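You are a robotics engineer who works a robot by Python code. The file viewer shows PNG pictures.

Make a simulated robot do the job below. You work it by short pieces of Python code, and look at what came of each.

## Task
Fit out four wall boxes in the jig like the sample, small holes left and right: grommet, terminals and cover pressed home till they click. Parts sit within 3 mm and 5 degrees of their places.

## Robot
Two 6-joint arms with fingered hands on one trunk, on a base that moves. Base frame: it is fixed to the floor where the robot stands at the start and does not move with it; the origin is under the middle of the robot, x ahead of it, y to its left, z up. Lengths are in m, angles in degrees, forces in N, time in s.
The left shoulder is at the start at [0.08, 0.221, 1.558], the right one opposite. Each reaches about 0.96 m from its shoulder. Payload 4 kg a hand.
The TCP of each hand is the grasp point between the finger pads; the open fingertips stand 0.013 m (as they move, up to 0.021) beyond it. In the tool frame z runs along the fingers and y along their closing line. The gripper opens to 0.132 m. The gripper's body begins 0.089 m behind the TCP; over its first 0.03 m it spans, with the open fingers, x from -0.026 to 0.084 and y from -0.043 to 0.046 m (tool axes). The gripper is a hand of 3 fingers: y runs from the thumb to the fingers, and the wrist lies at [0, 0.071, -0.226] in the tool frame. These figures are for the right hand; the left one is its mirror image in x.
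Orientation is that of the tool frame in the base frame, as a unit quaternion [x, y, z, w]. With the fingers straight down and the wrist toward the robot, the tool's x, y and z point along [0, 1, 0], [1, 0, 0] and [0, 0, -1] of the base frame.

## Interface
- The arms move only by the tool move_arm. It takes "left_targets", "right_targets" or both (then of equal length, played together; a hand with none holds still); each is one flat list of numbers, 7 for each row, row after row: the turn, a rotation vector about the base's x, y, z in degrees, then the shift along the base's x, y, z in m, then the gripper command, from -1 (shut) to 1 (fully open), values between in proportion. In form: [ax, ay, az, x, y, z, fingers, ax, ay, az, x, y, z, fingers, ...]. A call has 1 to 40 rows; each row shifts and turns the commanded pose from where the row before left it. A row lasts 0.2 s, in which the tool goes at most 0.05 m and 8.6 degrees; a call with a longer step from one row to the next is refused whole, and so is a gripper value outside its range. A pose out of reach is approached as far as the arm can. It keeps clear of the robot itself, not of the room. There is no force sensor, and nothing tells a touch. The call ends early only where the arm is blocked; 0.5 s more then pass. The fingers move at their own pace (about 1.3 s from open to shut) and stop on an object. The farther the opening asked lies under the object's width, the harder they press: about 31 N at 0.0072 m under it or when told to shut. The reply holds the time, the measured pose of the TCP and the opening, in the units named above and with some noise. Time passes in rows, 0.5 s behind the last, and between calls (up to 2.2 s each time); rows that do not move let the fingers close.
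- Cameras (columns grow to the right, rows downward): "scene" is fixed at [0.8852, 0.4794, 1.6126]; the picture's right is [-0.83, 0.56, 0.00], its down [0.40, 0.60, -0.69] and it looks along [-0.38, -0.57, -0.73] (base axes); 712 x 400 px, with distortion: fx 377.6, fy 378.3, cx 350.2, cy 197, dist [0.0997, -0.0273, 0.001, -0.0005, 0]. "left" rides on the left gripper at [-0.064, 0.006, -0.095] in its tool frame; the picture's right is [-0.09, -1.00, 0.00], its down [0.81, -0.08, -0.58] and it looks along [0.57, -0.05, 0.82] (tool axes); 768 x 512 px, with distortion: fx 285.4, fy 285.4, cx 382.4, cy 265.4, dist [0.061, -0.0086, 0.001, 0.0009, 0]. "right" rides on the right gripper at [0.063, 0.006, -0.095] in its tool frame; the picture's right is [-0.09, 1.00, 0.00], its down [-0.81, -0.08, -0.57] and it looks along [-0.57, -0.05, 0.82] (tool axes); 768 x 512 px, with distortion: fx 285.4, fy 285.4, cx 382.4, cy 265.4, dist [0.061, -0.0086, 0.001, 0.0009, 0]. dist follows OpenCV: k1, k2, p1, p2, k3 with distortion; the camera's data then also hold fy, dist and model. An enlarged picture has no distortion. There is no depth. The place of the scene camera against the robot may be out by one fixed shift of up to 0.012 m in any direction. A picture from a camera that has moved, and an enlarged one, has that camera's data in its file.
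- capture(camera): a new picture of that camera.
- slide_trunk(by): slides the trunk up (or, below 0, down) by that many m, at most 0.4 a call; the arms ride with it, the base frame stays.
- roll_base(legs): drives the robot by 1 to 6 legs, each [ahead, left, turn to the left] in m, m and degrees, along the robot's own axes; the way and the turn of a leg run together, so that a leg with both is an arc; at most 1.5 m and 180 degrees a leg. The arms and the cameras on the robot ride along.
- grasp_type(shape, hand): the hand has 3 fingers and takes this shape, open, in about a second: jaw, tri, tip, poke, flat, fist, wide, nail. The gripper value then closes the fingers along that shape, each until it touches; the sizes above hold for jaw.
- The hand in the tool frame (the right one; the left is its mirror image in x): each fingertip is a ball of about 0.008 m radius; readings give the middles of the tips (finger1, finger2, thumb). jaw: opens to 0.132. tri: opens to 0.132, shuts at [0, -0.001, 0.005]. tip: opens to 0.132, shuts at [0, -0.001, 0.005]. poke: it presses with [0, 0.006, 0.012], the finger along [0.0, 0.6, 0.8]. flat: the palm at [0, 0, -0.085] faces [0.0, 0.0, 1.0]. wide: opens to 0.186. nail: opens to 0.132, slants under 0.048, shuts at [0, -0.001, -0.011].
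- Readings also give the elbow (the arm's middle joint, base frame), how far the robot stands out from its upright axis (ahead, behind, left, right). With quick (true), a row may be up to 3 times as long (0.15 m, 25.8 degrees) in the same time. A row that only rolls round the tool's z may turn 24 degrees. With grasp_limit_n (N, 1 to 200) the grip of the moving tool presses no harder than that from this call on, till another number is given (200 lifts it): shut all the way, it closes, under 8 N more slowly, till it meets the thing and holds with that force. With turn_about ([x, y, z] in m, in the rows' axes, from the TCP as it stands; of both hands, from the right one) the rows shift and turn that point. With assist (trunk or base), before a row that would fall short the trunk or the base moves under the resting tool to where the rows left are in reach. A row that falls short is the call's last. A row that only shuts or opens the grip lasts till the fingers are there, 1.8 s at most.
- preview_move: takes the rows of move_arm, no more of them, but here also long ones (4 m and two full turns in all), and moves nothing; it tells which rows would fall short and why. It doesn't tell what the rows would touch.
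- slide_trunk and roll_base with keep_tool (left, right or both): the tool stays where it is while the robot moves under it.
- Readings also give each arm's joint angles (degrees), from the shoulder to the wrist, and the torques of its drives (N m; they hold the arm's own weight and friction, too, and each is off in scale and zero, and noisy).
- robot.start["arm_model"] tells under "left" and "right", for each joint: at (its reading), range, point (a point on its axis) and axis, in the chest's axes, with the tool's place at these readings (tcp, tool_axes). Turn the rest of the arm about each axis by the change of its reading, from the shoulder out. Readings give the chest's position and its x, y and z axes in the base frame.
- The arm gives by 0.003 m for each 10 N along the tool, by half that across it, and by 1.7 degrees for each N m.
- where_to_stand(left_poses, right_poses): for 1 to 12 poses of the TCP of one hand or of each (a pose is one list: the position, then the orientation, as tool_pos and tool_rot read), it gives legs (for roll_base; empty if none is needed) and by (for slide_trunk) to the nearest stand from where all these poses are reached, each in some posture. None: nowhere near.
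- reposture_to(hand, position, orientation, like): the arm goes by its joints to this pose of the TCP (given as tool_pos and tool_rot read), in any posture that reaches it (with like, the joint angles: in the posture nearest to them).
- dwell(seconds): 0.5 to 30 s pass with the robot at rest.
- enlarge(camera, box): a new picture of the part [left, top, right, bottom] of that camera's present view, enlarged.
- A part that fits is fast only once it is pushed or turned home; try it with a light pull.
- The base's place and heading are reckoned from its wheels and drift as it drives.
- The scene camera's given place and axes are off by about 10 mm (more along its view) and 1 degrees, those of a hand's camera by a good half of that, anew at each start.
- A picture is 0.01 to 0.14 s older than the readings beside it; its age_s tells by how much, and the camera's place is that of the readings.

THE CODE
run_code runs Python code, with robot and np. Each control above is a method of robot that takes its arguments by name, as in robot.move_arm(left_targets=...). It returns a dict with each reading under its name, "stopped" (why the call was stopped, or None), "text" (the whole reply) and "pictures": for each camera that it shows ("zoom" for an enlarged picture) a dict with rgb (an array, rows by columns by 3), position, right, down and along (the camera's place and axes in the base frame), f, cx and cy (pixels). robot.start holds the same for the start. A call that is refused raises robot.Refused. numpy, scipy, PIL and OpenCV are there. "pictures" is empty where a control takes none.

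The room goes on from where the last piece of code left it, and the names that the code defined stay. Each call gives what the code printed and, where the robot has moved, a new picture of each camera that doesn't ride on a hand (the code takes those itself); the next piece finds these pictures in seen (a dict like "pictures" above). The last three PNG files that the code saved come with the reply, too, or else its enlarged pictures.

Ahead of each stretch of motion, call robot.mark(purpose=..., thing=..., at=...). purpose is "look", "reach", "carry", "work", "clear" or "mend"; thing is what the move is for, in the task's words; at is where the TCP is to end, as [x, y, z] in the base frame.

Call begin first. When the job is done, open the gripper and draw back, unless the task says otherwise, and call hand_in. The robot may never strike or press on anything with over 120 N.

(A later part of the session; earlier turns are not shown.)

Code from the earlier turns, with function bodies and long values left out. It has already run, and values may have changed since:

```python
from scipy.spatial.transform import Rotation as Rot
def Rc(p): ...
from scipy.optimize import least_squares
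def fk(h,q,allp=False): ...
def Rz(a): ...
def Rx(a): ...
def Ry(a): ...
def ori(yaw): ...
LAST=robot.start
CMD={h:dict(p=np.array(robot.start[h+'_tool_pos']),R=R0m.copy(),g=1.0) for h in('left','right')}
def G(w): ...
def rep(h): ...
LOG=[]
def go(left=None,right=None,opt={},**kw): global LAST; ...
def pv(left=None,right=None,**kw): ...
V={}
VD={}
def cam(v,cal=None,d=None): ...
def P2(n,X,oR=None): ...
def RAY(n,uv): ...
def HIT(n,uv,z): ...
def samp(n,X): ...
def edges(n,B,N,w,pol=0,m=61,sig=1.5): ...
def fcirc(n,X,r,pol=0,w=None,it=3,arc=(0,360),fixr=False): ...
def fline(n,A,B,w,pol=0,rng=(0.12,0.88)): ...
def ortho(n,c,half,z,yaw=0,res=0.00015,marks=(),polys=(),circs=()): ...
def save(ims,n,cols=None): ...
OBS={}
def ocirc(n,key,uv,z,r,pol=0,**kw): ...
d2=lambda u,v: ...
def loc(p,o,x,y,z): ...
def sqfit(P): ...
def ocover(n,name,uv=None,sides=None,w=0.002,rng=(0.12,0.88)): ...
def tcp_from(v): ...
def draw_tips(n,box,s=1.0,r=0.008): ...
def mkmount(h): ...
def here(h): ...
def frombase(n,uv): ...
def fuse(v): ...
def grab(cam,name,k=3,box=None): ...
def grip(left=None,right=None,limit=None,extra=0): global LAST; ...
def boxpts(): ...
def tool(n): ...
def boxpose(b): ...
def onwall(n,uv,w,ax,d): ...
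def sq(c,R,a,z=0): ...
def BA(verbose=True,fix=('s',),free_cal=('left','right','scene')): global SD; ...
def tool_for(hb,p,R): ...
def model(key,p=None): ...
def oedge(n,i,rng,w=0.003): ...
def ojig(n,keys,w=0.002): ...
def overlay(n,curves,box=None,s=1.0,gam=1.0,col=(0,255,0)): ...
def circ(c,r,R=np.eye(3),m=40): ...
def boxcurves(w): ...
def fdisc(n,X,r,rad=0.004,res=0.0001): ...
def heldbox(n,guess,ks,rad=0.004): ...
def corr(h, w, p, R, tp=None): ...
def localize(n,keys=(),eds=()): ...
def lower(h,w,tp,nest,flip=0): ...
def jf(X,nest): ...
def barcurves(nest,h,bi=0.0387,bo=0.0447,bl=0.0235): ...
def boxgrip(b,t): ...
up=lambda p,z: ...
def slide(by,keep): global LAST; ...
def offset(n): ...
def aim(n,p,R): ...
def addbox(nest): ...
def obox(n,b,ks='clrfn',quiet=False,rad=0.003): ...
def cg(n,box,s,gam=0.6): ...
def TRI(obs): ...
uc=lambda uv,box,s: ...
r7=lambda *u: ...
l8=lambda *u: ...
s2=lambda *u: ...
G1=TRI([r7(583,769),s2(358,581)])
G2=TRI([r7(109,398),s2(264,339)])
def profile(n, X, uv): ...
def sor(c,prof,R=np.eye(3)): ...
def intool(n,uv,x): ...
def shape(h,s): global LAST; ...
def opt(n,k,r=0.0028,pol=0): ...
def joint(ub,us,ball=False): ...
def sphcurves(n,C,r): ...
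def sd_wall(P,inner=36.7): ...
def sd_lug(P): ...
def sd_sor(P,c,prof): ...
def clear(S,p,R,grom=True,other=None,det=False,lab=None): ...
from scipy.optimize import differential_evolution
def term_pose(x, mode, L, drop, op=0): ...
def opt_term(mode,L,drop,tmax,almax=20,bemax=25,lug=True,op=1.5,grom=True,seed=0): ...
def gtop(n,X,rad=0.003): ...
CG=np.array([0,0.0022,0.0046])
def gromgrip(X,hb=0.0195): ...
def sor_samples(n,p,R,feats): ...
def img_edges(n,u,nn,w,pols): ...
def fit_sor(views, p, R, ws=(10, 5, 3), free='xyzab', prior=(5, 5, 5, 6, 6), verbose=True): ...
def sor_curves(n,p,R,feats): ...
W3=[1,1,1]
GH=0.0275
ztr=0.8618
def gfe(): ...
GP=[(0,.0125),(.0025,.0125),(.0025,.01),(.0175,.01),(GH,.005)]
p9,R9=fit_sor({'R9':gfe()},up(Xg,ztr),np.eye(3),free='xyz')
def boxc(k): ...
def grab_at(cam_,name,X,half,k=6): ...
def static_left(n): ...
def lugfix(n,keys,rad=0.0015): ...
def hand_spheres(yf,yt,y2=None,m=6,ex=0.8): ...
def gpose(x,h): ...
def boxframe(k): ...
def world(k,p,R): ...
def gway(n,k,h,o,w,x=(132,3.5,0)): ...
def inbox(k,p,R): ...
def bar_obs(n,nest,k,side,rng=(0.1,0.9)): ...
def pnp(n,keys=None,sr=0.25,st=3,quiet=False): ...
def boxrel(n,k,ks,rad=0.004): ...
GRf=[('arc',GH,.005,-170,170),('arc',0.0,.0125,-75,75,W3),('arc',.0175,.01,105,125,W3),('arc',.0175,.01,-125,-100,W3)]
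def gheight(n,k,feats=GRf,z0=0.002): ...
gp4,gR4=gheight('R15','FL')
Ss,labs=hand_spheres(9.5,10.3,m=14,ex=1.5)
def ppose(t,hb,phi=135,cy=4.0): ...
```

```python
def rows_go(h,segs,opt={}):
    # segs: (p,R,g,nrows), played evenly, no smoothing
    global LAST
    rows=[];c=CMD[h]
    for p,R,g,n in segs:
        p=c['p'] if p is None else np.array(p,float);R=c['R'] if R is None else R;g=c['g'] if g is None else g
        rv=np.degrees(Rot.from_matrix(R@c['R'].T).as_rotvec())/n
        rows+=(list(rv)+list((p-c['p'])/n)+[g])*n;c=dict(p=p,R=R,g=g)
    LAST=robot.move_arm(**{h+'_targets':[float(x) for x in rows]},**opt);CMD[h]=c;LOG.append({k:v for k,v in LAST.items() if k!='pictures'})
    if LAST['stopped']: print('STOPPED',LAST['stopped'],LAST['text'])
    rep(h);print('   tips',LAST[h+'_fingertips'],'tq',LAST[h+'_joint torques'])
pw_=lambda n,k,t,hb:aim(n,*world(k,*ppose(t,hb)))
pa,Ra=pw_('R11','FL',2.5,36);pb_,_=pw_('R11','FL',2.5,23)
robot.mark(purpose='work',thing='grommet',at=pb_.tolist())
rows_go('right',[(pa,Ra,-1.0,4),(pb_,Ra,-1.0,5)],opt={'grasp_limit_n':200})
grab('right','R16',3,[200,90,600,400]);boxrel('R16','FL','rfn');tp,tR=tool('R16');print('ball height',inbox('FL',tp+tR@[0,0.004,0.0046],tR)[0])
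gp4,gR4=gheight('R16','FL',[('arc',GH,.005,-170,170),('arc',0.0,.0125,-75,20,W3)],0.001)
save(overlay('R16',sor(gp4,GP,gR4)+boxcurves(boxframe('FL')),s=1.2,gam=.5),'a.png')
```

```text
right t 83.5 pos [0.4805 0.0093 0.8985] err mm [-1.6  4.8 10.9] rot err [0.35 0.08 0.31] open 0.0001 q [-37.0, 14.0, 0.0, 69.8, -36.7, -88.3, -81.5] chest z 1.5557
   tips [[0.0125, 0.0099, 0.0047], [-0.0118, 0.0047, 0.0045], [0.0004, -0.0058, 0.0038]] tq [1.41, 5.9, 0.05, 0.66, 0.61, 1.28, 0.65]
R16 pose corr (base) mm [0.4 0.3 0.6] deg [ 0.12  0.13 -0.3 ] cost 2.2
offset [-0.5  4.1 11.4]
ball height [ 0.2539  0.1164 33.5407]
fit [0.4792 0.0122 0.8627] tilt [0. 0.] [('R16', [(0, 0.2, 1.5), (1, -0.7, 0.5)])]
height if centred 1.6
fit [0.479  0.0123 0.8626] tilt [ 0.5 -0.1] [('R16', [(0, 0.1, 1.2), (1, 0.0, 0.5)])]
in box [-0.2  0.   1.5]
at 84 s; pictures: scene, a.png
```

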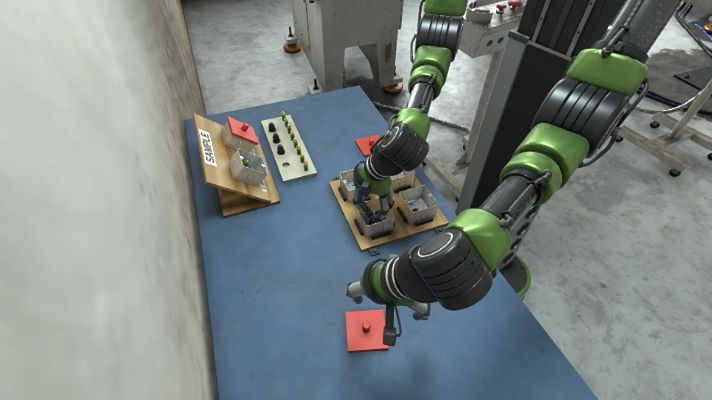

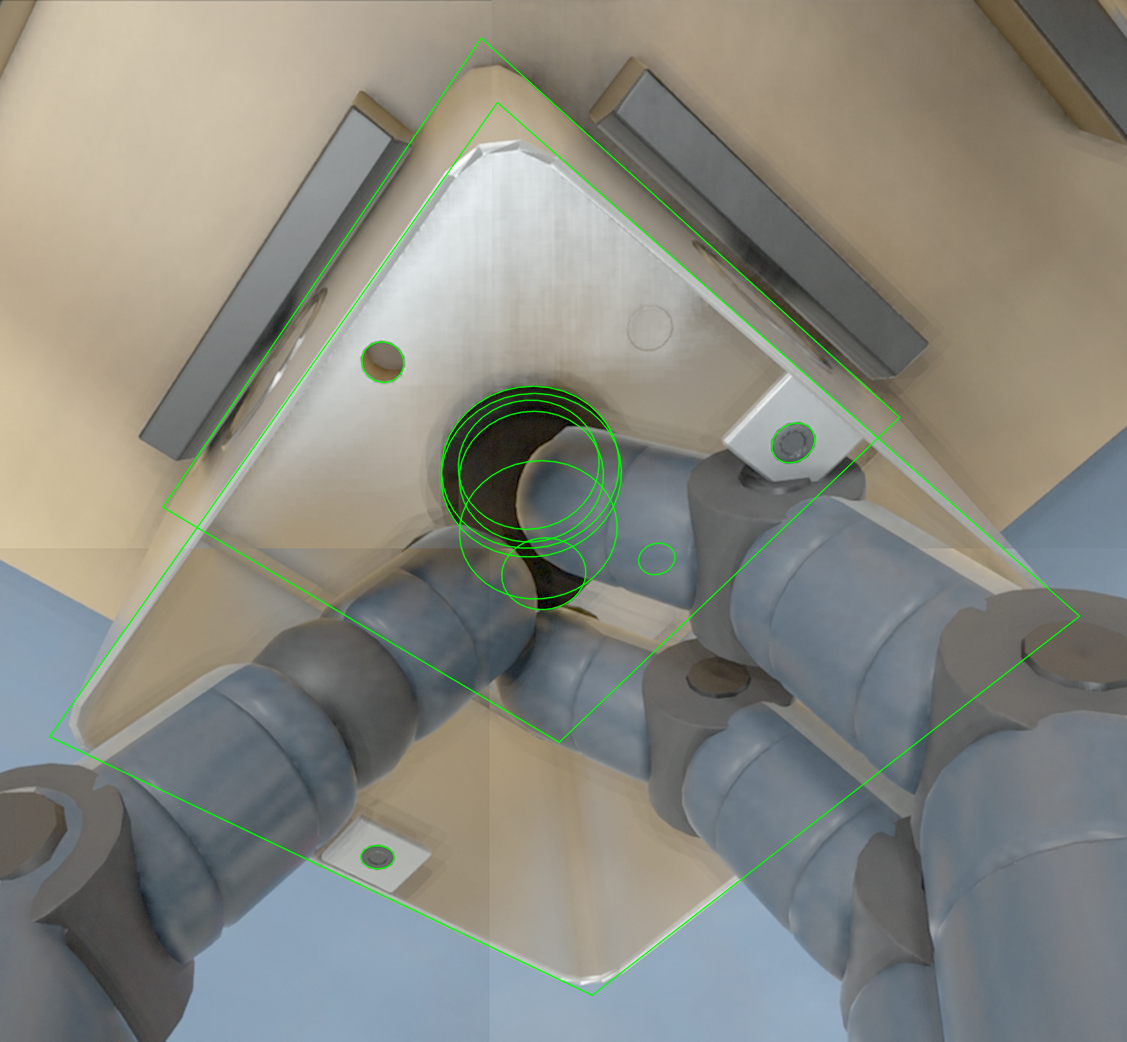

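```python
FLA=[('arc',0.0,.0125,-75,20,W3)]
for n in('R15','R16'):
    p,R=fit_sor({n:FLA},boxc('FL')+[0,0,0.001],np.eye(3),ws=(10,5,3),free='z');print(n,(p[2]-boxc('FL')[2])*1000)
def jac(h,q):
    p,M=fk(h,q);J=[]
    for i in(0,1,3,4,5,6):
        q2=np.array(q,float);q2[i]+=0.01;p2,M2=fk(h,q2);J.append(np.r_[p2-p,Rot.from_matrix(M2@M.T).as_rotvec()]/np.radians(0.01))
    return np.array(J)
def force(h,ref,cur=None):
    cur=cur or LAST;d=(np.array(cur[h+'_joint torques'])-ref[h+'_joint torques'])[[0,1,3,4,5,6]]
    J=jac(h,cur[h+'_joint angles']);w=np.array([.2,.3,.4,2,2,2]);F=-np.linalg.lstsq(J[:,:3]*w[:,None],d*w,rcond=None)[0];return F.round(1),(d+J[:,:3]@F).round(2)
ref=[l for l in LOG if abs(l['clock']-74.6)<0.06][0]
for l in LOG[-7:]: print(l['clock'],force('right',ref,l))
save([cg('R15',[420,220,820,560],2,0.45),cg('R16',[420,220,820,560],2,0.45)],'a.png')
```

```text
fit [0.4792 0.0122 0.8627] tilt [0. 0.] [('R15', [(0, -0.2, 0.4)])]
R15 1.5615201438269333
fit [0.4792 0.0122 0.8624] tilt [0. 0.] [('R16', [(0, -0.0, 0.5)])]
R16 1.3008132947662787
74.6 (array([-0., -0., -0.]), array([0., 0., 0., 0., 0., 0.]))
76.9 (array([-0.2, -0.4,  3.2]), array([-0.7 ,  0.56, -0.5 , -0.01, -0.03,  0.04]))
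77.9 (array([-1. , -0.1,  5.1]), array([ 0.65,  0.27, -0.17,  0.01,  0.05, -0.14]))
78.4 (array([-0.2, -0.2,  2.9]), array([ 0.68,  0.42, -0.28,  0.01,  0.03, -0.1 ]))
79.6 (array([-1.1, -0. ,  5.7]), array([ 0.33,  0.26, -0.18,  0.  ,  0.02, -0.06]))
80.5 (array([-1.1,  0. ,  5.5]), array([ 0.06, -0.15,  0.12, -0.  ,  0.03, -0.06]))
83.5 (array([-5.6, -2.4, 24.3]), array([ 0.15,  0.44, -0.33,  0.01, -0.04,  0.07]))
at 84 s; pictures: a.png
```

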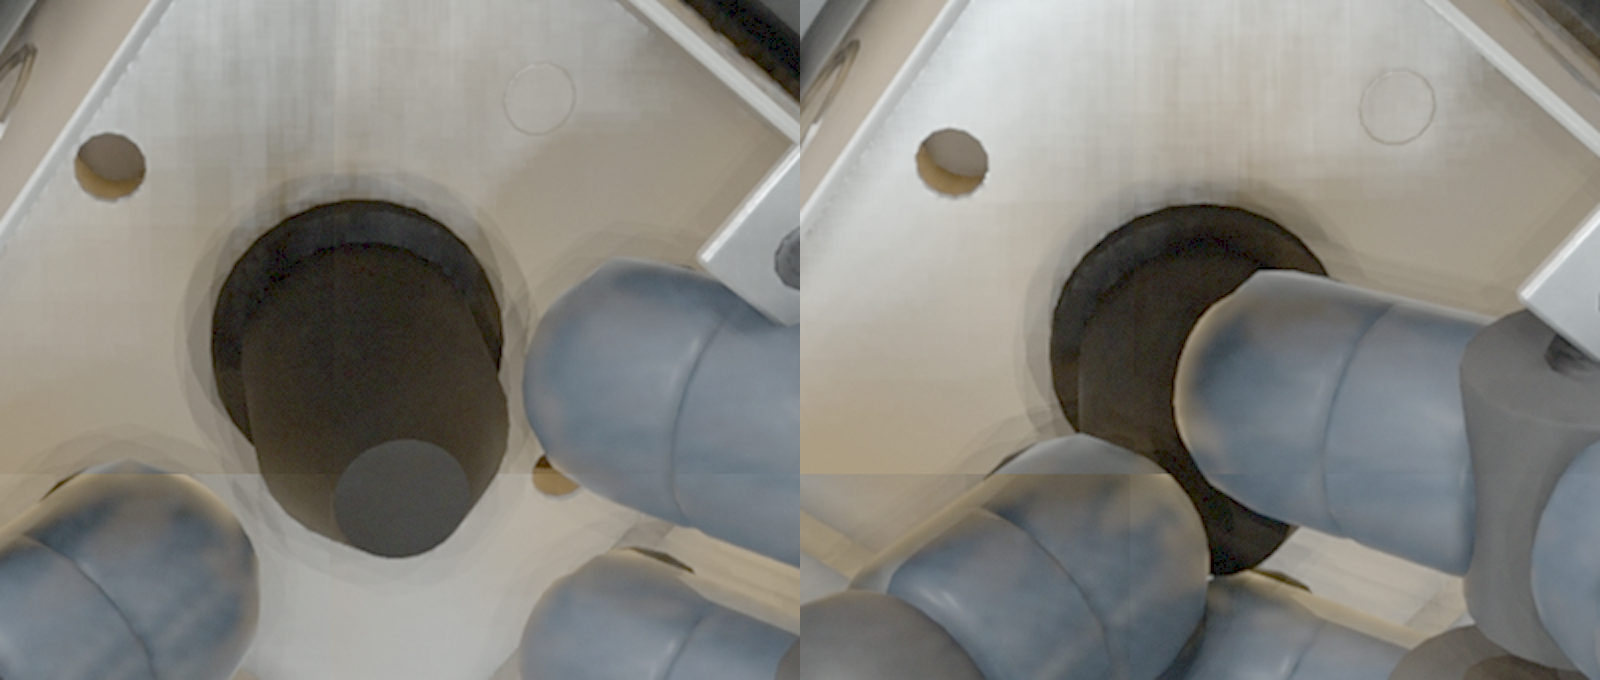

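```python
save([cg('R7',[780,820,1240,1290],2,0.55),cg('R8',[720,960,1290,1489],1.7,0.55)],'a.png');save(cg('L6',[1700,600,2226,1250],1.5,0.55),'b.png')
```

```text
at 84 s; pictures: a.png, b.png
```

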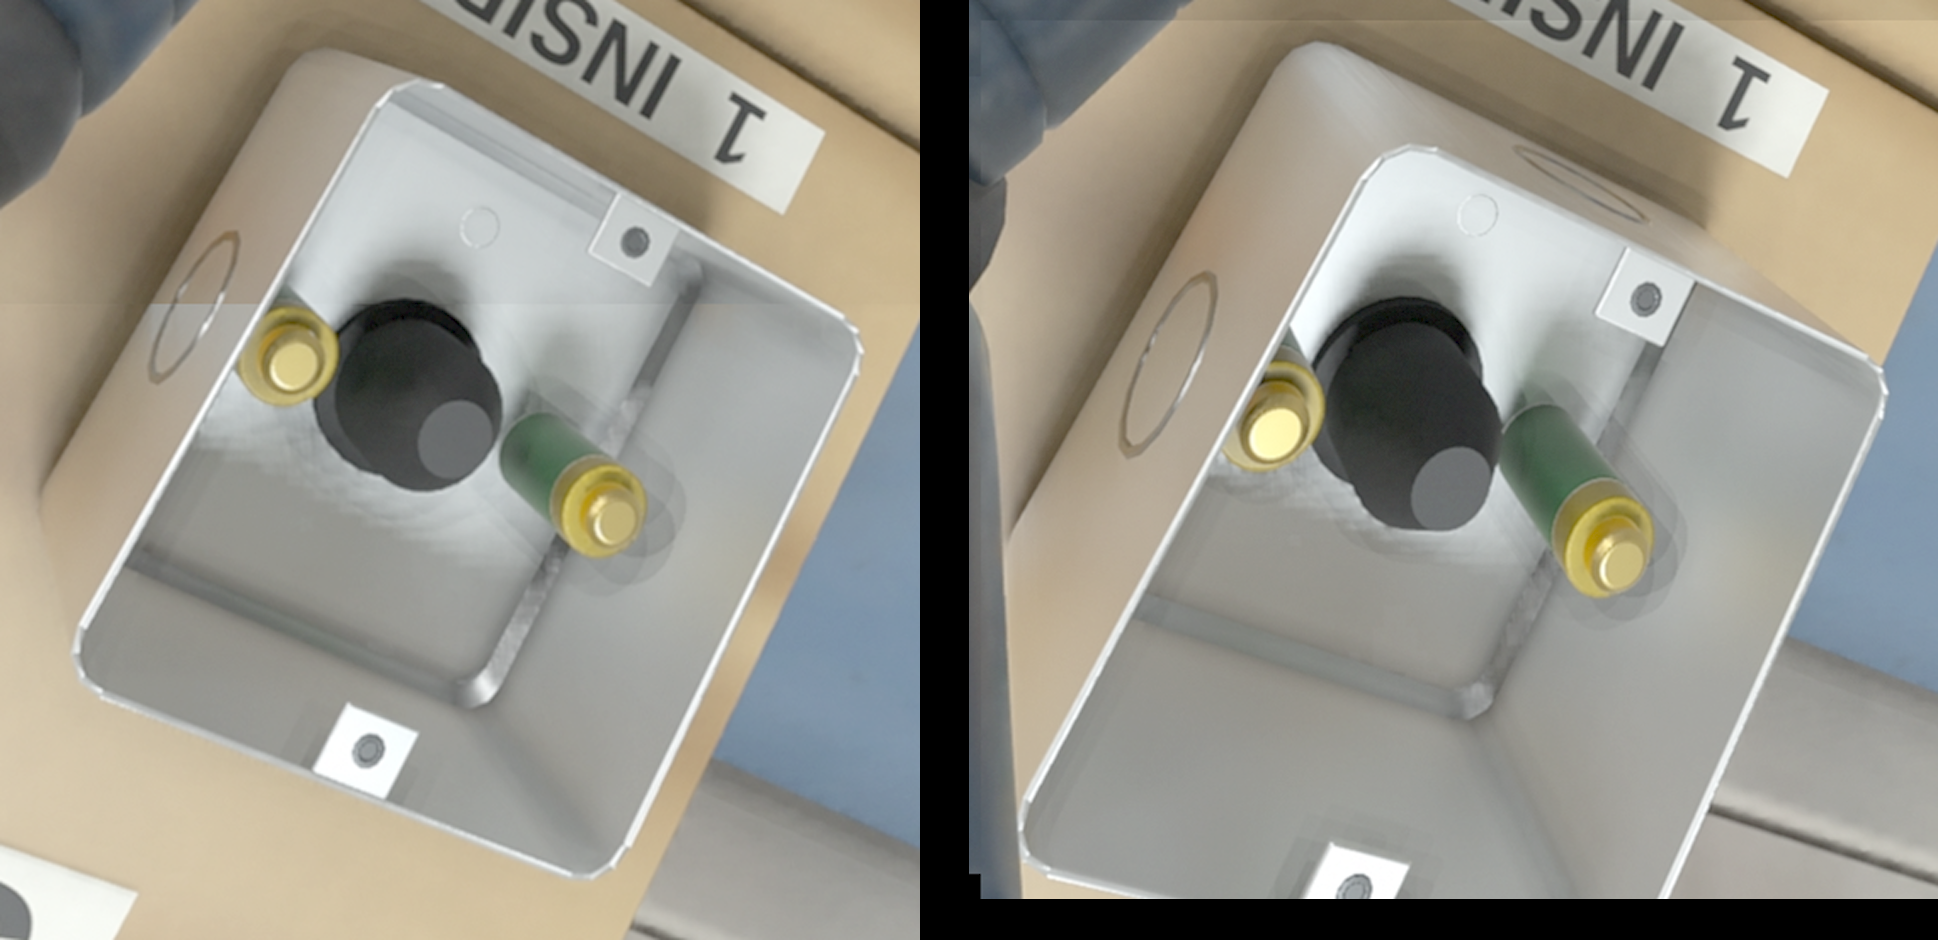

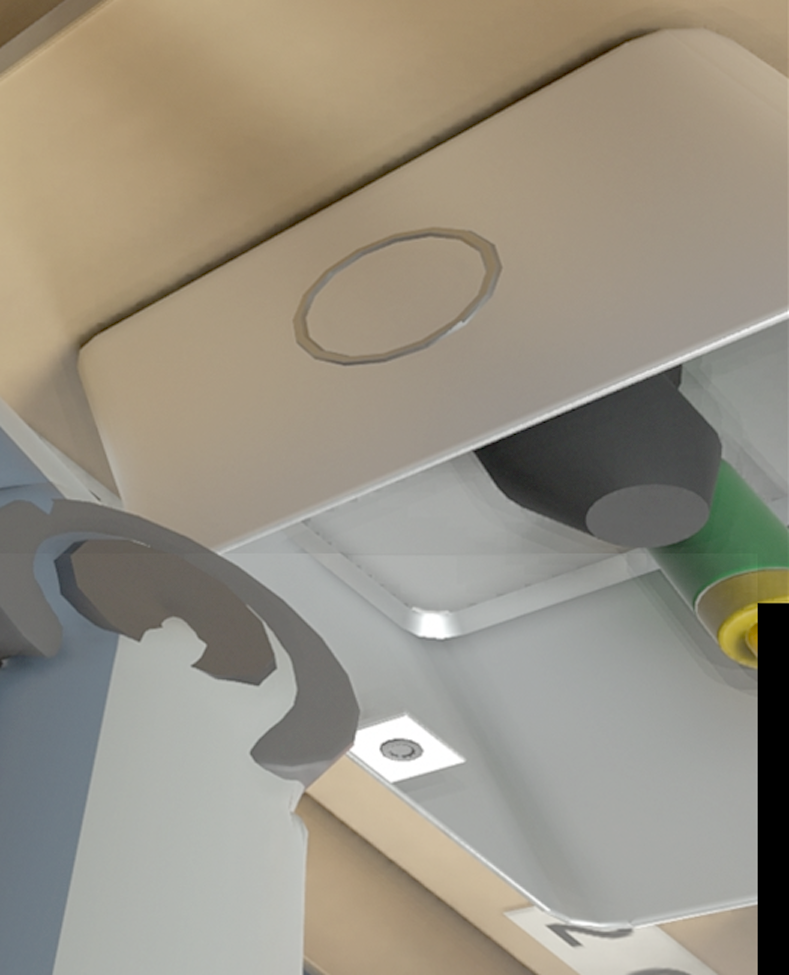

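```python
a7=lambda *u:('R7',uc(u,(780,820),2));a8=lambda u,v:('R8',uc((u-969,v),(720,960),1.7));a6=lambda *u:('L6',uc(u,(1700,600),1.5))
ob={'n':[a7(634.5,242),a8(1645,300)],'f':[a7(368,750),a8(1355,888),a6(401,749)],'ring':[a7(479,227),a8(1478,215)],'g':[a7(453,439),a8(1450,489),a6(647,516)],'tl':[a7(612,523),a8(1621,567)],'tr':[a7(292,364),a8(1276,433)]}
def f(x):
    R=Rz(-14)@Rot.from_euler('xyz',x[3:6],degrees=True).as_matrix();p=x[:3]/1000;M={'n':(-32.5,0,49),'f':(32.5,0,49),'ring':(-25,0,0),'g':(0,0,x[6]),'tl':(0,25,x[7]),'tr':(0,-25,x[7])};r=[]
    dv={'R7':x[8:11],'R8':x[11:14],'L6':x[14:17]}
    for k in ob:
        for n,u in ob[k]: r.append(P2(n,p+R@np.array(M[k])/1000+dv[n]/1000)-u)
    return np.r_[np.concatenate(r)/0.4,x[8:]/0.7]
s=least_squares(f,np.r_[690,-300,910,0,-40,0,27,31,np.zeros(9)]);sd=np.sqrt(np.diag(np.linalg.inv(s.jac.T@s.jac)));print(s.x.round(1),sd[6:8],s.fun.round(1))
```

```text
[ 694.6 -341.2  874.3    3.   -59.5   -7.    15.4   29.5   -1.5   44.1   46.5    2.9   45.1   44.4   -1.5  -89.2  -90.9] [0.1419 0.1155] [  10.3  -39.2    5.3  -68.    63.2  -24.8   82.9    4.4  333.3  -99.   -53.3   69.2  -65.1   90.3  -54.7    5.3  -66.5  -15.  -414.1  106.1   -8.9
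   11.8  -19.    11.5   13.3  -15.7   20.9  -16.1   -2.1   63.1   66.4    4.2   64.4   63.5   -2.1 -127.4 -129.9]
at 84 s; pictures: none, as the robot has not moved
```

```python
ob['f']=ob['f'][:2];ob['n'].append(a6(401,749))
s=least_squares(f,np.r_[690,-300,910,0,-40,0,27,31,np.zeros(9)]);sd=np.sqrt(np.diag(np.linalg.inv(s.jac.T@s.jac)));print(s.x.round(1),sd[6:8],s.fun.round(1))
```

```text
[ 690.5 -294.5  911.5    0.1  -42.     0.1   28.9   32.1   -0.3    0.2    0.     0.7    0.1   -0.3   -0.4   -0.3    0.3] [0.1036 0.106 ] [-1.3  0.9 -0.2  0.2 -0.1 -0.2 -3.1  0.1 -2.4  2.3 -1.1 -0.1 -1.6  1.9  0.2  0.   0.7 -0.8  0.1  0.1  3.4 -1.5  1.  -3.4  2.1  0.4  2.6 -0.4 -0.4
  0.3  0.   1.   0.2 -0.4 -0.6 -0.5  0.4]
at 84 s; pictures: none, as the robot has not moved
```

```python
c=CMD['right']
rows_go('right',[(c['p']-[0,0,0.006],None,None,3)]);print(force('right',ref))
grab('right','R17',3,[200,90,600,400]);boxrel('R17','FL','rfn');tp,tR=tool('R17');print('ball height',inbox('FL',tp+tR@[0,0.004,0.0046],tR)[0])
p,R=fit_sor({'R17':FLA},boxc('FL')+[0,0,0.001],np.eye(3),ws=(10,5,3),free='z');print((p[2]-boxc('FL')[2])*1000)
save([cg('R16',[420,220,820,560],2,0.45),cg('R17',[420,220,820,560],2,0.45)],'a.png')
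```

```text
right t 84.5 pos [0.4822 0.0101 0.8976] err mm [ 0.1  5.6 16. ] rot err [ 0.49 -0.    0.42] open 0.0003 q [-36.9, 14.3, 0.0, 69.2, -36.7, -87.9, -81.4] chest z 1.5583
   tips [[0.0115, 0.0101, 0.004], [-0.0118, 0.0047, 0.0045], [0.0004, -0.0058, 0.0038]] tq [0.86, 2.17, 0.02, -2.79, 1.14, 2.3, 1.04]
(array([-9.7, -4.1, 38.5]), array([-0.64,  0.45, -0.41, -0.01, -0.04,  0.08]))
R17 pose corr (base) mm [-0.8  0.4  1.6] deg [ 0.09  0.13 -0.4 ] cost 3.6
offset [-0.4  4.3 16.6]
ball height [ 0.2537  0.3109 32.7094]
fit [0.4792 0.0122 0.8624] tilt [0. 0.] [('R17', [(0, -0.1, 0.5)])]
1.2312746434672839
at 85 s; pictures: scene, a.png
```

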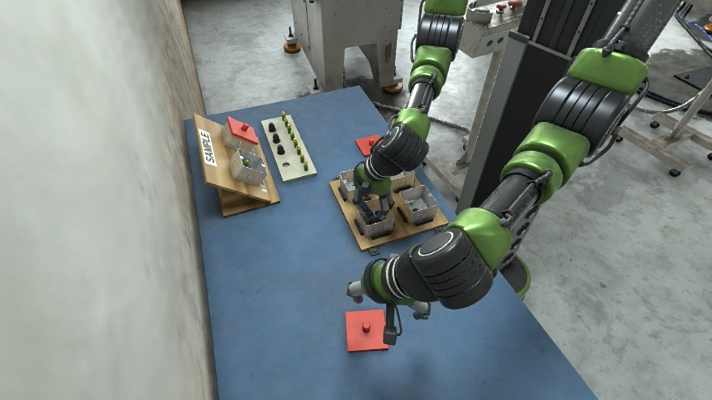

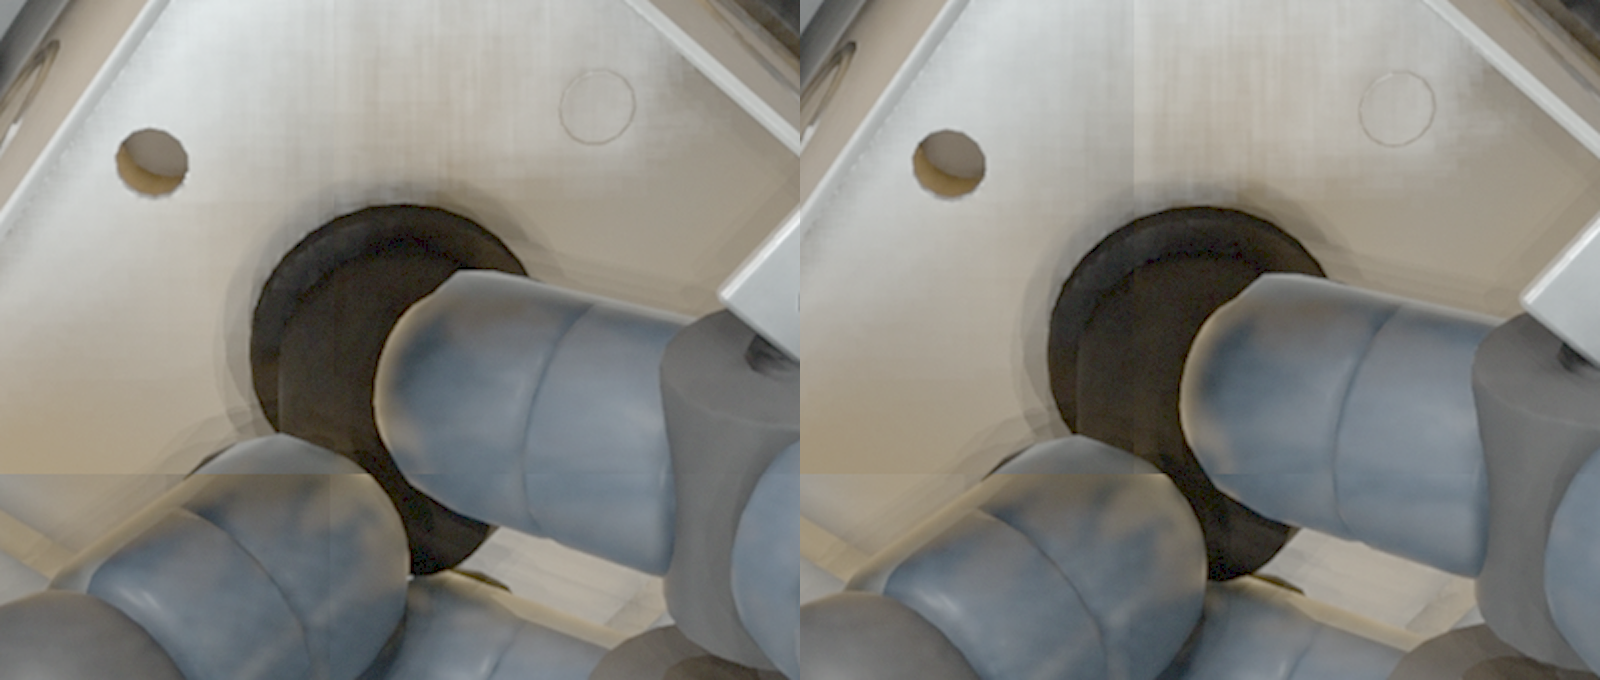

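```python
pa,Ra=pw_('R11','FL',2.5,35)
robot.mark(purpose='work',thing='grommet',at=pa.tolist())
rows_go('right',[(pa,Ra,None,3),(None,None,G(0.007),3)]);print(force('right',ref))
grab('right','R18',3,[200,90,600,400]);boxrel('R18','FL','rfn');tp,tR=tool('R18');print('ball height',inbox('FL',tp+tR@[0,0.004,0.0046],tR)[0])
p,R=fit_sor({'R18':FLA},boxc('FL')+[0,0,0.001],np.eye(3),ws=(10,5,3),free='z');print((p[2]-boxc('FL')[2])*1000)
gp4,gR4=gheight('R18','FL',[('arc',GH,.005,-170,170),('arc',0.0,.0125,-75,20,W3)],0.001)
save([overlay('R18',sor(gp4,GP,gR4),box=np.array([420,220,820,560]),s=2,gam=.45),cg('R18',[420,220,820,560],2,0.45)],'a.png')
```

```text
right t 86.2 pos [0.4811 0.0078 0.9006] err mm [-1.   3.3  1. ] rot err [ 0.16 -0.09  0.2 ] open 0.0071 q [-37.3, 13.6, 0.0, 70.8, -37.0, -89.1, -81.5] chest z 1.5577
   tips [[0.0122, 0.0112, 0.0043], [-0.0116, 0.0109, 0.0047], [0.0001, -0.0136, 0.004]] tq [0.52, 13.11, -0.06, 7.5, -0.42, -0.19, -0.01]
(array([ 0.5, -0.2, -1.2]), array([-0.26,  0.03, -0.05, -0.01,  0.01, -0.02]))
R18 pose corr (base) mm [-0.7  0.9  0.6] deg [ 0.09  0.13 -0.53] cost 5.7
offset [-0.5  3.6  0.8]
ball height [ 0.3687 -0.3601 34.898 ]
fit [0.4792 0.0122 0.8625] tilt [0. 0.] [('R18', [(0, -0.1, 0.5)])]
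1.34781940401274
fit [0.4792 0.0122 0.8628] tilt [0. 0.] [('R18', [(0, 0.2, 1.2), (1, -0.8, 0.5)])]
height if centred 1.7
fit [0.4791 0.0123 0.8625] tilt [0.6 0.2] [('R18', [(0, 0.1, 1.0), (1, 0.0, 0.5)])]
in box [-0.1  0.   1.4]
at 86 s; pictures: scene, a.png
```

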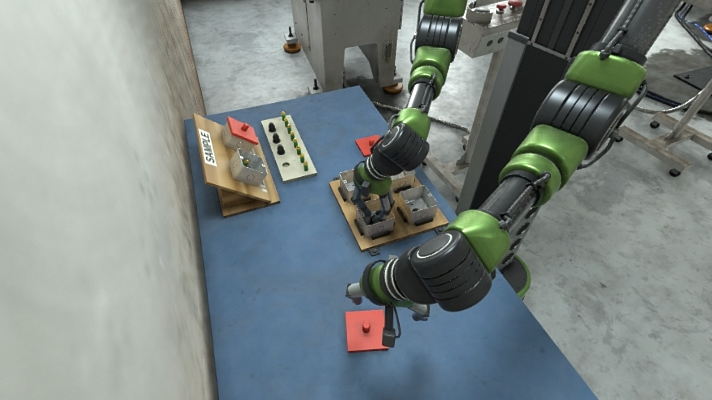

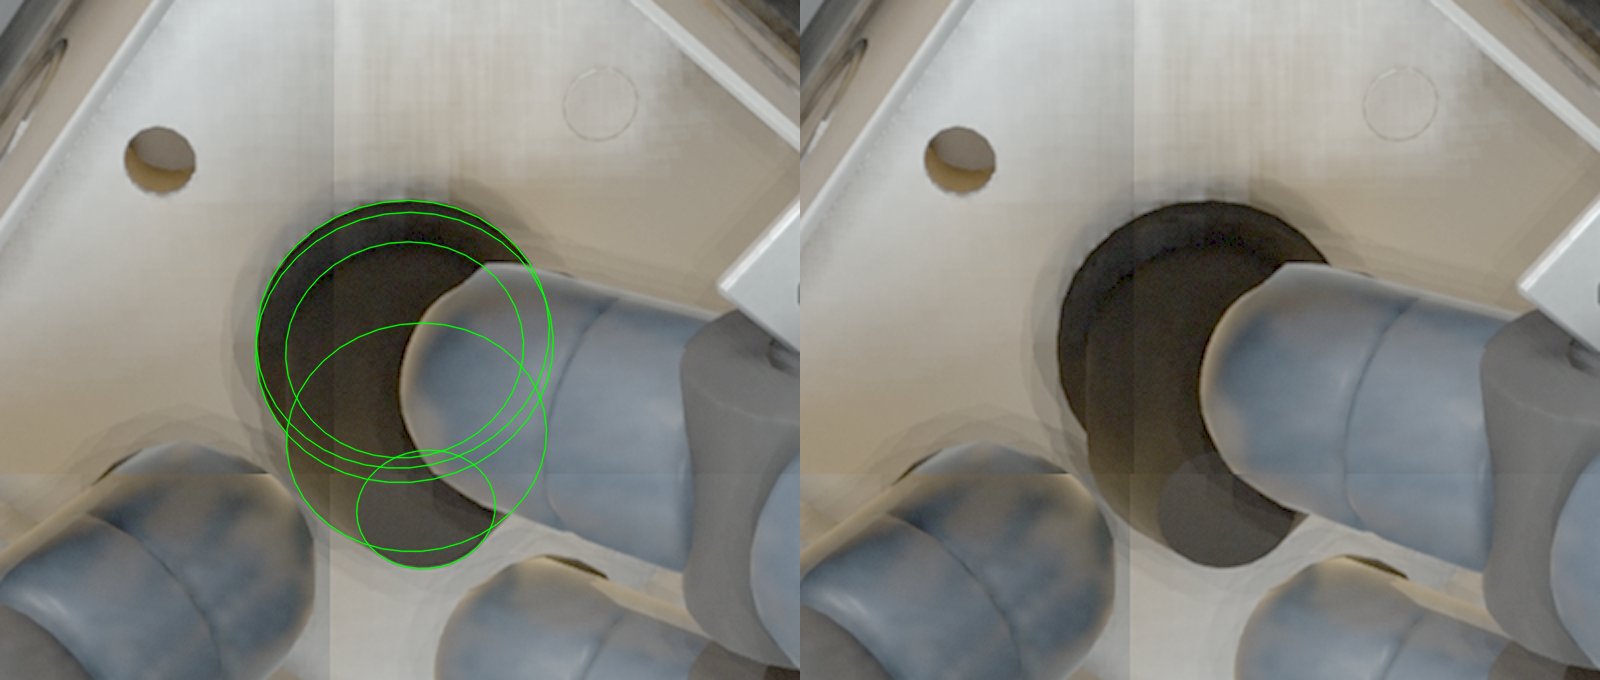

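```python
pa,Ra=aim('R18',*world('FL',*ppose(3.5,28.5,cy=2.7)))
rows_go('right',[(pa,Ra,None,2),(None,None,-1.0,1),(pa+[0,0,0.0045],None,None,3)],opt={'grasp_limit_n':14});print(force('right',ref))
grab('right','R19',3,[200,90,600,400])
oedge('R19',0,(0.56,0.66));oedge('R19',1,(0.33,0.42));[OBS.pop(('R19',k)) for k in('edge.0','edge.1')]
tp,tR=tool('R19');print('ball height by readings',inbox('FL',tp+tR@[0,0.004,0.0046],tR)[0])
boxrel('R19','FL','rfn');tp,tR=tool('R19');print('ball height over box floor',inbox('FL',tp+tR@[0,0.004,0.0046],tR)[0])
p,R=fit_sor({'R19':FLA},boxc('FL')+[0,0,0.002],np.eye(3),ws=(16,8,3),free='z');print((p[2]-boxc('FL')[2])*1000)
grab_at('left','L18',boxc('FL')+[0,0,0.05],38);static_left('L18');lugfix('L18',['FL.f','NL.f','NR.n'],rad=0.012)
save([cg('R19',[420,220,820,560],2,0.45),np.ascontiguousarray(cg('L18',[0,0,9999,9999],1.3,0.6)[::-1,::-1])],'a.png')
```

```text
right t 88.4 pos [0.4808 0.0104 0.8999] err mm [-0.4  4.3  2.1] rot err [-0.08  0.23 -0.11] open 0.0039 q [-37.2, 13.9, 0.0, 70.1, -36.5, -88.9, -81.6] chest z 1.5577
   tips [[0.0127, 0.01, 0.0052], [-0.0114, 0.0077, 0.0039], [0.0001, -0.0081, 0.0028]] tq [0.61, 14.09, 0.2, 7.65, -0.43, -0.17, 0.04]
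(array([ 0.4, -0.5, -2.2]), array([-0.07,  0.39, -0.31, -0.  , -0.01,  0.01]))
R19 edge 0 0.055
R19 edge 1 0.286
ball height by readings [ 0.6654  0.5555 33.6685]
R19 pose corr (base) mm [-0.4 -0.4 -0.6] deg [ 0.02  0.07 -0.  ] cost 0.2
offset [0.4 2.5 0.7]
ball height over box floor [ 0.2239  0.0626 33.0036]
fit [0.4792 0.0122 0.8626] tilt [0. 0.] [('R19', [(0, 0.0, 0.4)])]
1.435664036500306
FL.f [-1.6 -3.8] 1.98 0.09; NL.f [226456.5  13715.7] 8022.92 0.0; NR.n [ 1.2 -1.6] 2.07 0.11;
at 88 s; pictures: scene, a.png
```

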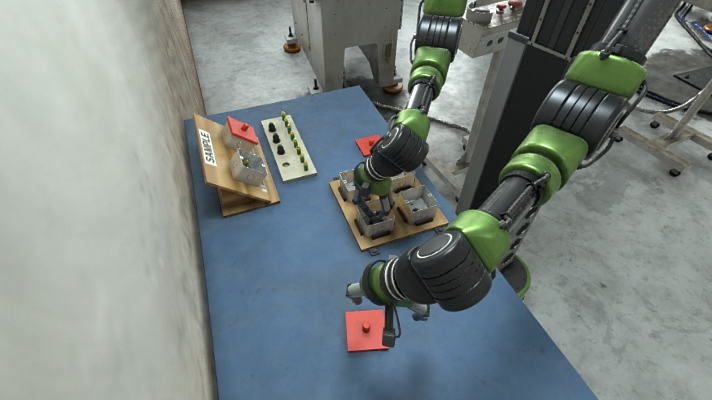

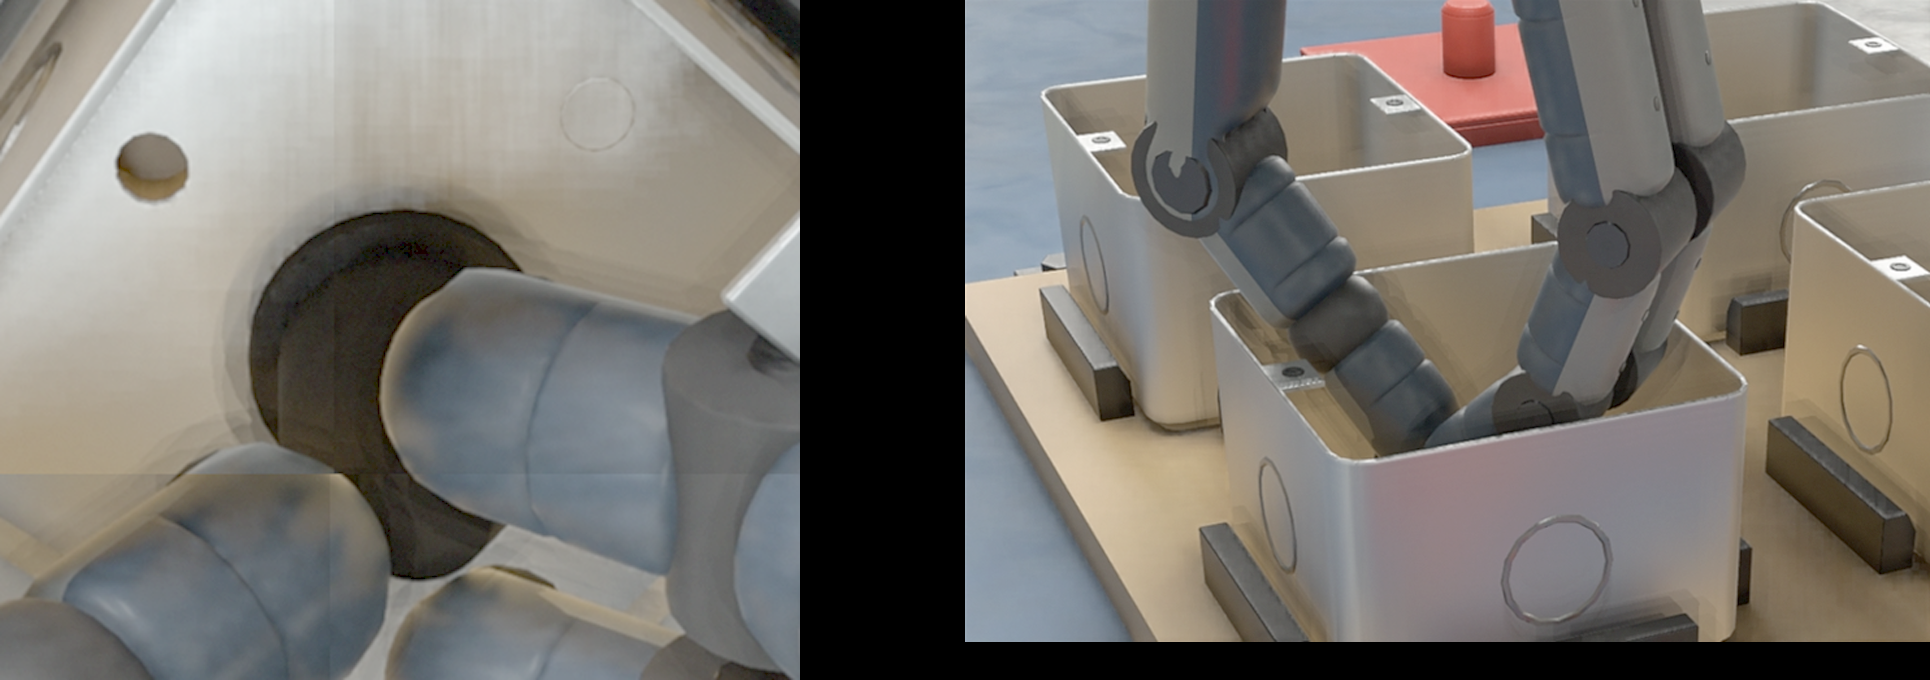

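```python
c=CMD['right'];rows_go('right',[(c['p']+[0,0,0.003],None,None,3)]);print(force('right',ref))
grab('right','R20',3,[200,90,600,400])
boxrel('R20','FL','rfn');tp,tR=tool('R20');print('ball height over box floor',inbox('FL',tp+tR@[0,0.004,0.0046],tR)[0])
p,R=fit_sor({'R20':FLA},boxc('FL')+[0,0,0.002],np.eye(3),ws=(16,8,3),free='z');print((p[2]-boxc('FL')[2])*1000)
grab_at('left','L19',boxc('FL')+[0,0,0.05],38);static_left('L19');lugfix('L19',['FL.f','NL.f','NR.n'],rad=0.002)
save([cg('R20',[420,220,820,560],2,0.45),np.ascontiguousarray(cg('L19',[0,0,9999,9999],1.3,0.6)[::-1,::-1])],'a.png')
```

```text
right t 89.7 pos [0.4812 0.0103 0.9024] err mm [-0.   4.2  1.6] rot err [-0.16  0.09 -0.12] open 0.0013 q [-37.3, 13.7, 0.0, 70.9, -36.5, -89.5, -81.8] chest z 1.5577
   tips [[0.0121, 0.0074, 0.0038], [-0.0115, 0.0061, 0.0045], [-0.0002, -0.0051, 0.0021]] tq [0.22, 12.91, -0.12, 6.98, -0.24, -0.24, 0.04]
(array([ 0.9, -0.5, -0.3]), array([-0.31,  0.29, -0.26, -0.  , -0.02,  0.04]))
R20 pose corr (base) mm [-0.8 -0.7  0. ] deg [-0.03 -0.   -0.11] cost 0.4
offset [-0.1  2.8  0.7]
ball height over box floor [-0.3588  0.1643 35.9429]
fit [0.4792 0.0122 0.8627] tilt [0. 0.] [('R20', [(0, -0.0, 0.2)])]
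1.5874672548275015
FL.f [-2.8 -3.6] 1.94 0.08; NL.f [ 2.4 -1.7] 1.92 0.1; NR.n [ 1.  -1.3] 2.03 0.15;
at 90 s; pictures: scene, a.png
```

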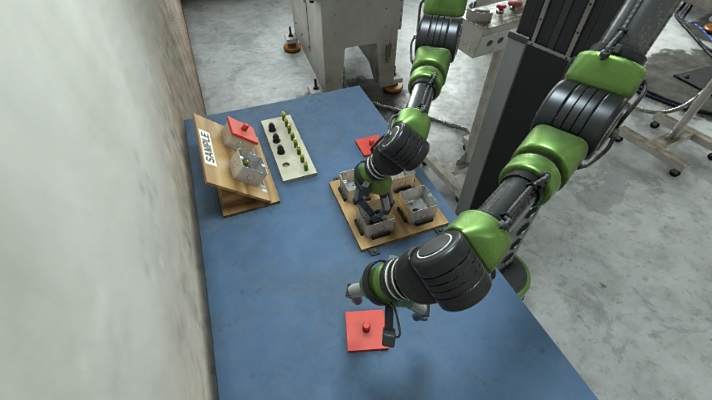

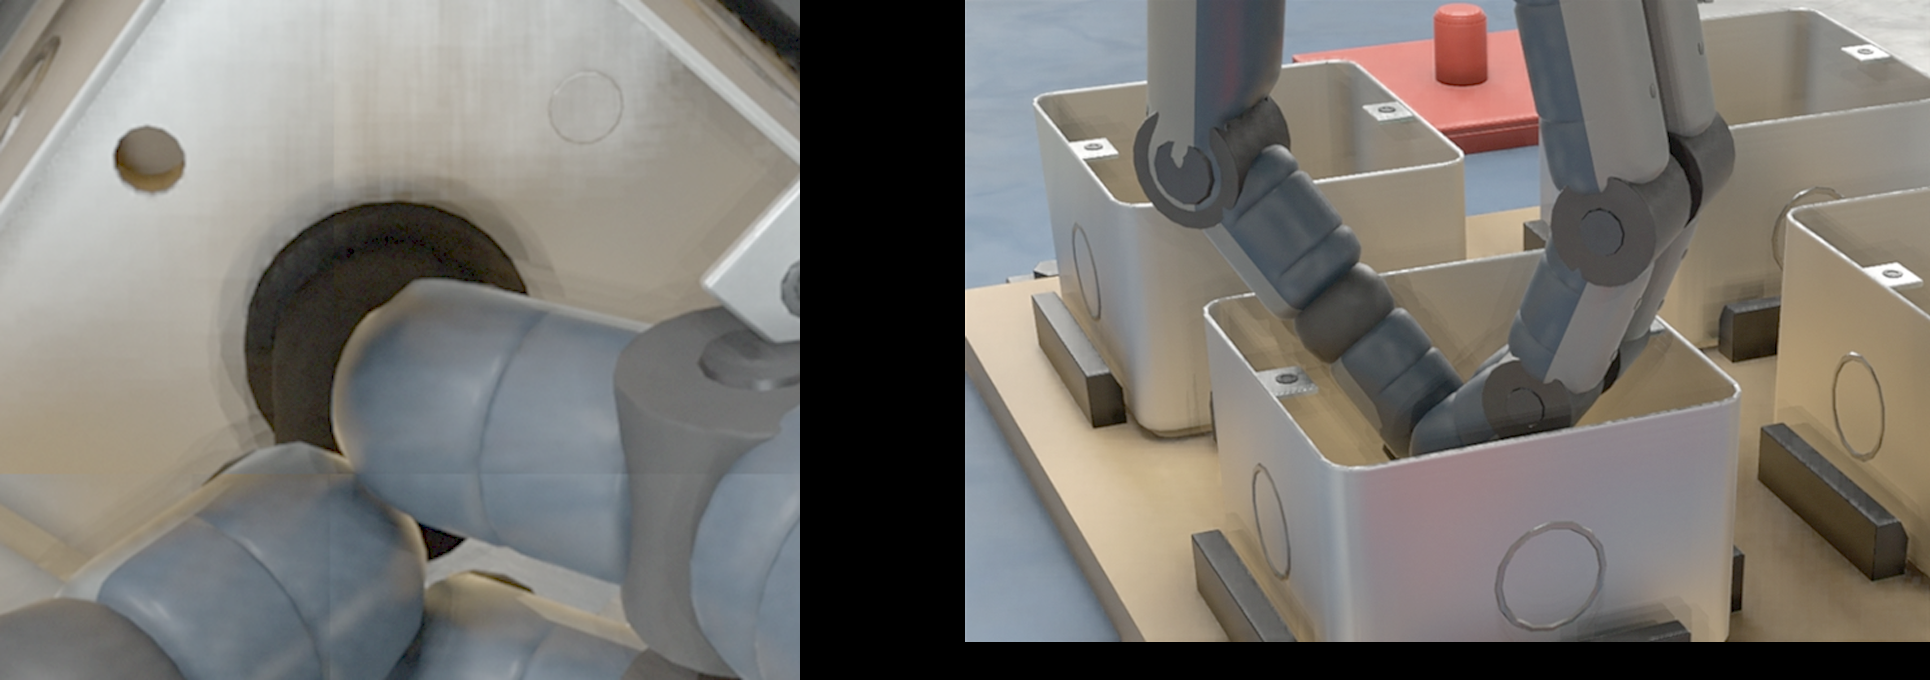

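```python
GPC=[(12.5,0),(12.5,3.7),(10,3.7),(10,28.9),(0,28.9)]
def sd_grom(P,cyl=True):
    d=sd_sor(P,(0,0,0),GPC if cyl else [(12.5,0),(12.5,3.7),(10,3.7),(10,18.9),(5,28.9),(0,28.9)]);r=np.hypot(P[:,0],P[:,1])
    return np.where((P[:,2]<28.9)&(r<(10 if cyl else np.minimum(10,5+(28.9-P[:,2])/2))),-d,d)
def opt_term2(hb,tmax,almax=20,bemax=25,cyl=True,op=2.0,seed=0,L=32,mode=1,phis=(-60,30)):
    # hb: height of the grip point over the visible floor
    S0,lab=hand_spheres(11,12,m=10,ex=1.0);S=np.vstack([S0,hand_spheres(11+op,12+op,m=10,ex=0.5)[0]]);lab=lab*2;c=np.array([6.2*mode,-0.1,4.5])
    def pose_(x):
        phi,tl,dr,al,be=x;Rt=Rot.from_rotvec(np.radians(tl)*np.array([np.cos(np.radians(dr)),np.sin(np.radians(dr)),0])).as_matrix()
        R=Rt@ori(phi)@Rx(al)@Ry(be);return np.array([0,25,hb-L])+Rt@[0,0,L]-R@c,R
    def dist(x):
        p,R=pose_(x);P=p+S[:,:3]@R.T;return sd_wall(P)-S[:,3]-1.4,sd_grom(P,cyl)-S[:,3]
    r=differential_evolution(lambda x:-min(d.min() for d in dist(x)),[phis,(0,tmax+1e-3),(-100,100),(-almax,almax+1e-3),(-bemax,bemax+1e-3)],seed=seed,popsize=12,maxiter=70,tol=1e-3,polish=False)
    return round(-r.fun,1),r.x.round(0),[(round(float(d.min()),1),lab[d.argmin()]) for d in dist(r.x)]
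for cyl in(True,False):
  for hb in(34,37,40,43):
    for tm in(0,8): print('cyl' if cyl else 'cone',hb,tm,opt_term2(hb,tm,cyl=cyl))
```

```text
cyl 34 0 (np.float64(-2.3), array([ -6.,   0., -53.,  -3.,  -2.]), [(-2.3, 'f1'), (-2.2, 'g0')])
cyl 34 8 (np.float64(-1.6), array([ -0.,   8., -16.,   1., -13.]), [(-1.6, 'f1'), (-1.6, 'g0')])
cyl 37 0 (np.float64(-0.9), array([-14.,   0., -98.,  -4.,  -4.]), [(-0.9, 't1'), (-0.9, 'gn')])
cyl 37 8 (np.float64(-0.5), array([-17.,   8., -69.,   7., -17.]), [(-0.5, 'f1'), (-0.5, 'gn')])
cyl 40 0 (np.float64(0.4), array([-19.,   0., -26.,  -3.,  -1.]), [(0.4, 'f0'), (0.4, 'gn')])
cyl 40 8 (np.float64(1.4), array([-22.,   8., -50.,   4., -15.]), [(1.4, 'f1'), (1.4, 'gn')])
cyl 43 0 (np.float64(1.1), array([-22.,   0.,  14.,  -1.,   5.]), [(1.1, 't0'), (1.1, 'gn')])
cyl 43 8 (np.float64(3.1), array([-23.,   8., -42.,   2., -10.]), [(3.1, 't1'), (3.1, 'gn')])
cone 34 0 (np.float64(-2.3), array([-6.,  0., 18., -3., -2.]), [(-2.3, 't1'), (0.1, 'g0')])
cone 34 8 (np.float64(-1.5), array([  1.,   7., -21.,   2.,  -9.]), [(-1.5, 'f1'), (-0.5, 'g0')])
cone 37 0 (np.float64(-0.9), array([-16.,   0., -32.,  -4.,  -4.]), [(-0.9, 'f1'), (-0.9, 'gn')])
cone 37 8 (np.float64(-0.2), array([ -2.,   8., -39.,   6.,  -6.]), [(-0.2, 't1'), (-0.1, 'g0')])
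cone 40 0 (np.float64(0.4), array([-19.,   0.,  47.,  -3.,  -0.]), [(0.4, 'f0'), (0.4, 'gn')])
cone 40 8 (np.float64(1.4), array([-21.,   8., -54.,   4., -14.]), [(1.4, 't0'), (1.4, 'gn')])
cone 43 0 (np.float64(1.1), array([-22.,   0., -37.,  -1.,   5.]), [(1.1, 'f0'), (1.1, 'gn')])
cone 43 8 (np.float64(3.0), array([-21.,   6.,  17.,  -9.,  -4.]), [(3.0, 't1'), (3.0, 'gn')])
at 90 s; pictures: none, as the robot has not moved
```

```python
Gp=[p9.copy()]
p,R=fit_sor({'R8':[('arc',GH,.005,-170,170),('arc',0.0,.0125,-60,60,W3)]},up(G2[0],ztr),np.eye(3),free='xy');G2f=p
p,R=fit_sor({'R7':[('arc',GH,.005,-170,170),('arc',0.0,.0125,-60,60,W3)]},up(G2[0]*2-G1[0],ztr),np.eye(3),free='xy');G3f=p
GPOS={2:G2f,3:G3f,4:G3f+(G3f-up(G1[0],ztr))/2};print(GPOS)
OFT=offset('R9');print(OFT[0])
def goto_grommet(i,via):
    p,R=gromgrip(GPOS[i]);p=p-OFT[0];R=OFT[1].T@R;c=CMD['right']
    W=[(up(c['p'],0.935),None,G(0.012),0.02),(up(c['p']+0.2*(p-c['p']),0.955),None,G(0.028)),(up(p+0.12*(c['p']-p),0.95),R,None),(p+[0,0,0.03],None,None,0.025),(p,None,None,0.012)]
    robot.mark(purpose='reach',thing='grommet',at=p.tolist());pv(None,W);go(None,W)
    n='G%d'%i;grab('right',n,3,[150,60,560,330]);tp,tR=tool(n)
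    g,gR_=fit_sor({n:gfe()},GPOS[i],np.eye(3),free='xyz',prior=(3,3,.7,1,1));print('grip point in tool',(tR.T@(g+[0,0,0.0195]-tp)*1000).round(1),'want',CG*1000)
    save(overlay(n,sor(g,GP),box=np.array([0,0,1300,900]),gam=.55),'a.png');return tR.T@(g-tp),tR.T@gR_
gh=goto_grommet(2,None)
```

```text
fit [ 0.5419 -0.377   0.8618] tilt [0. 0.] [('R8', [(0, 0.0, 0.8), (1, -0.2, 0.2)])]
fit [ 0.5271 -0.4344  0.8618] tilt [0. 0.] [('R7', [(0, 0.1, 0.6), (1, 0.1, 0.2)])]
{2: array([ 0.5419, -0.377 ,  0.8618]), 3: array([ 0.5271, -0.4344,  0.8618]), 4: array([ 0.5125, -0.4925,  0.8618])}
[0.0004 0.0031 0.0011]
18 rows every row is in reach
right fingertips at the last pose, as now bent (base frame): [[0.528, -0.378, 0.882], [0.55, -0.367, 0.882], [0.545, -0.383, 0.883]]
right t 94.4 pos [ 0.5431 -0.3787  0.885 ] err mm [0.3 3.6 0.3] rot err [-0.01  0.03  0.32] open 0.0283 q [14.2, 11.0, 0.0, 71.8, -30.1, -58.7, -123.8] chest z 1.5568
fit [ 0.5419 -0.3766  0.8619] tilt [0. 0.] [('G2', [(0, 0.3, 0.9), (1, -0.2, 0.2), (2, 0.5, 0.2), (3, 0.4, 0.2)])]
grip point in tool [0.2 3.8 3.3] want [0.  2.2 4.6]
at 94 s; pictures: scene, a.png
```

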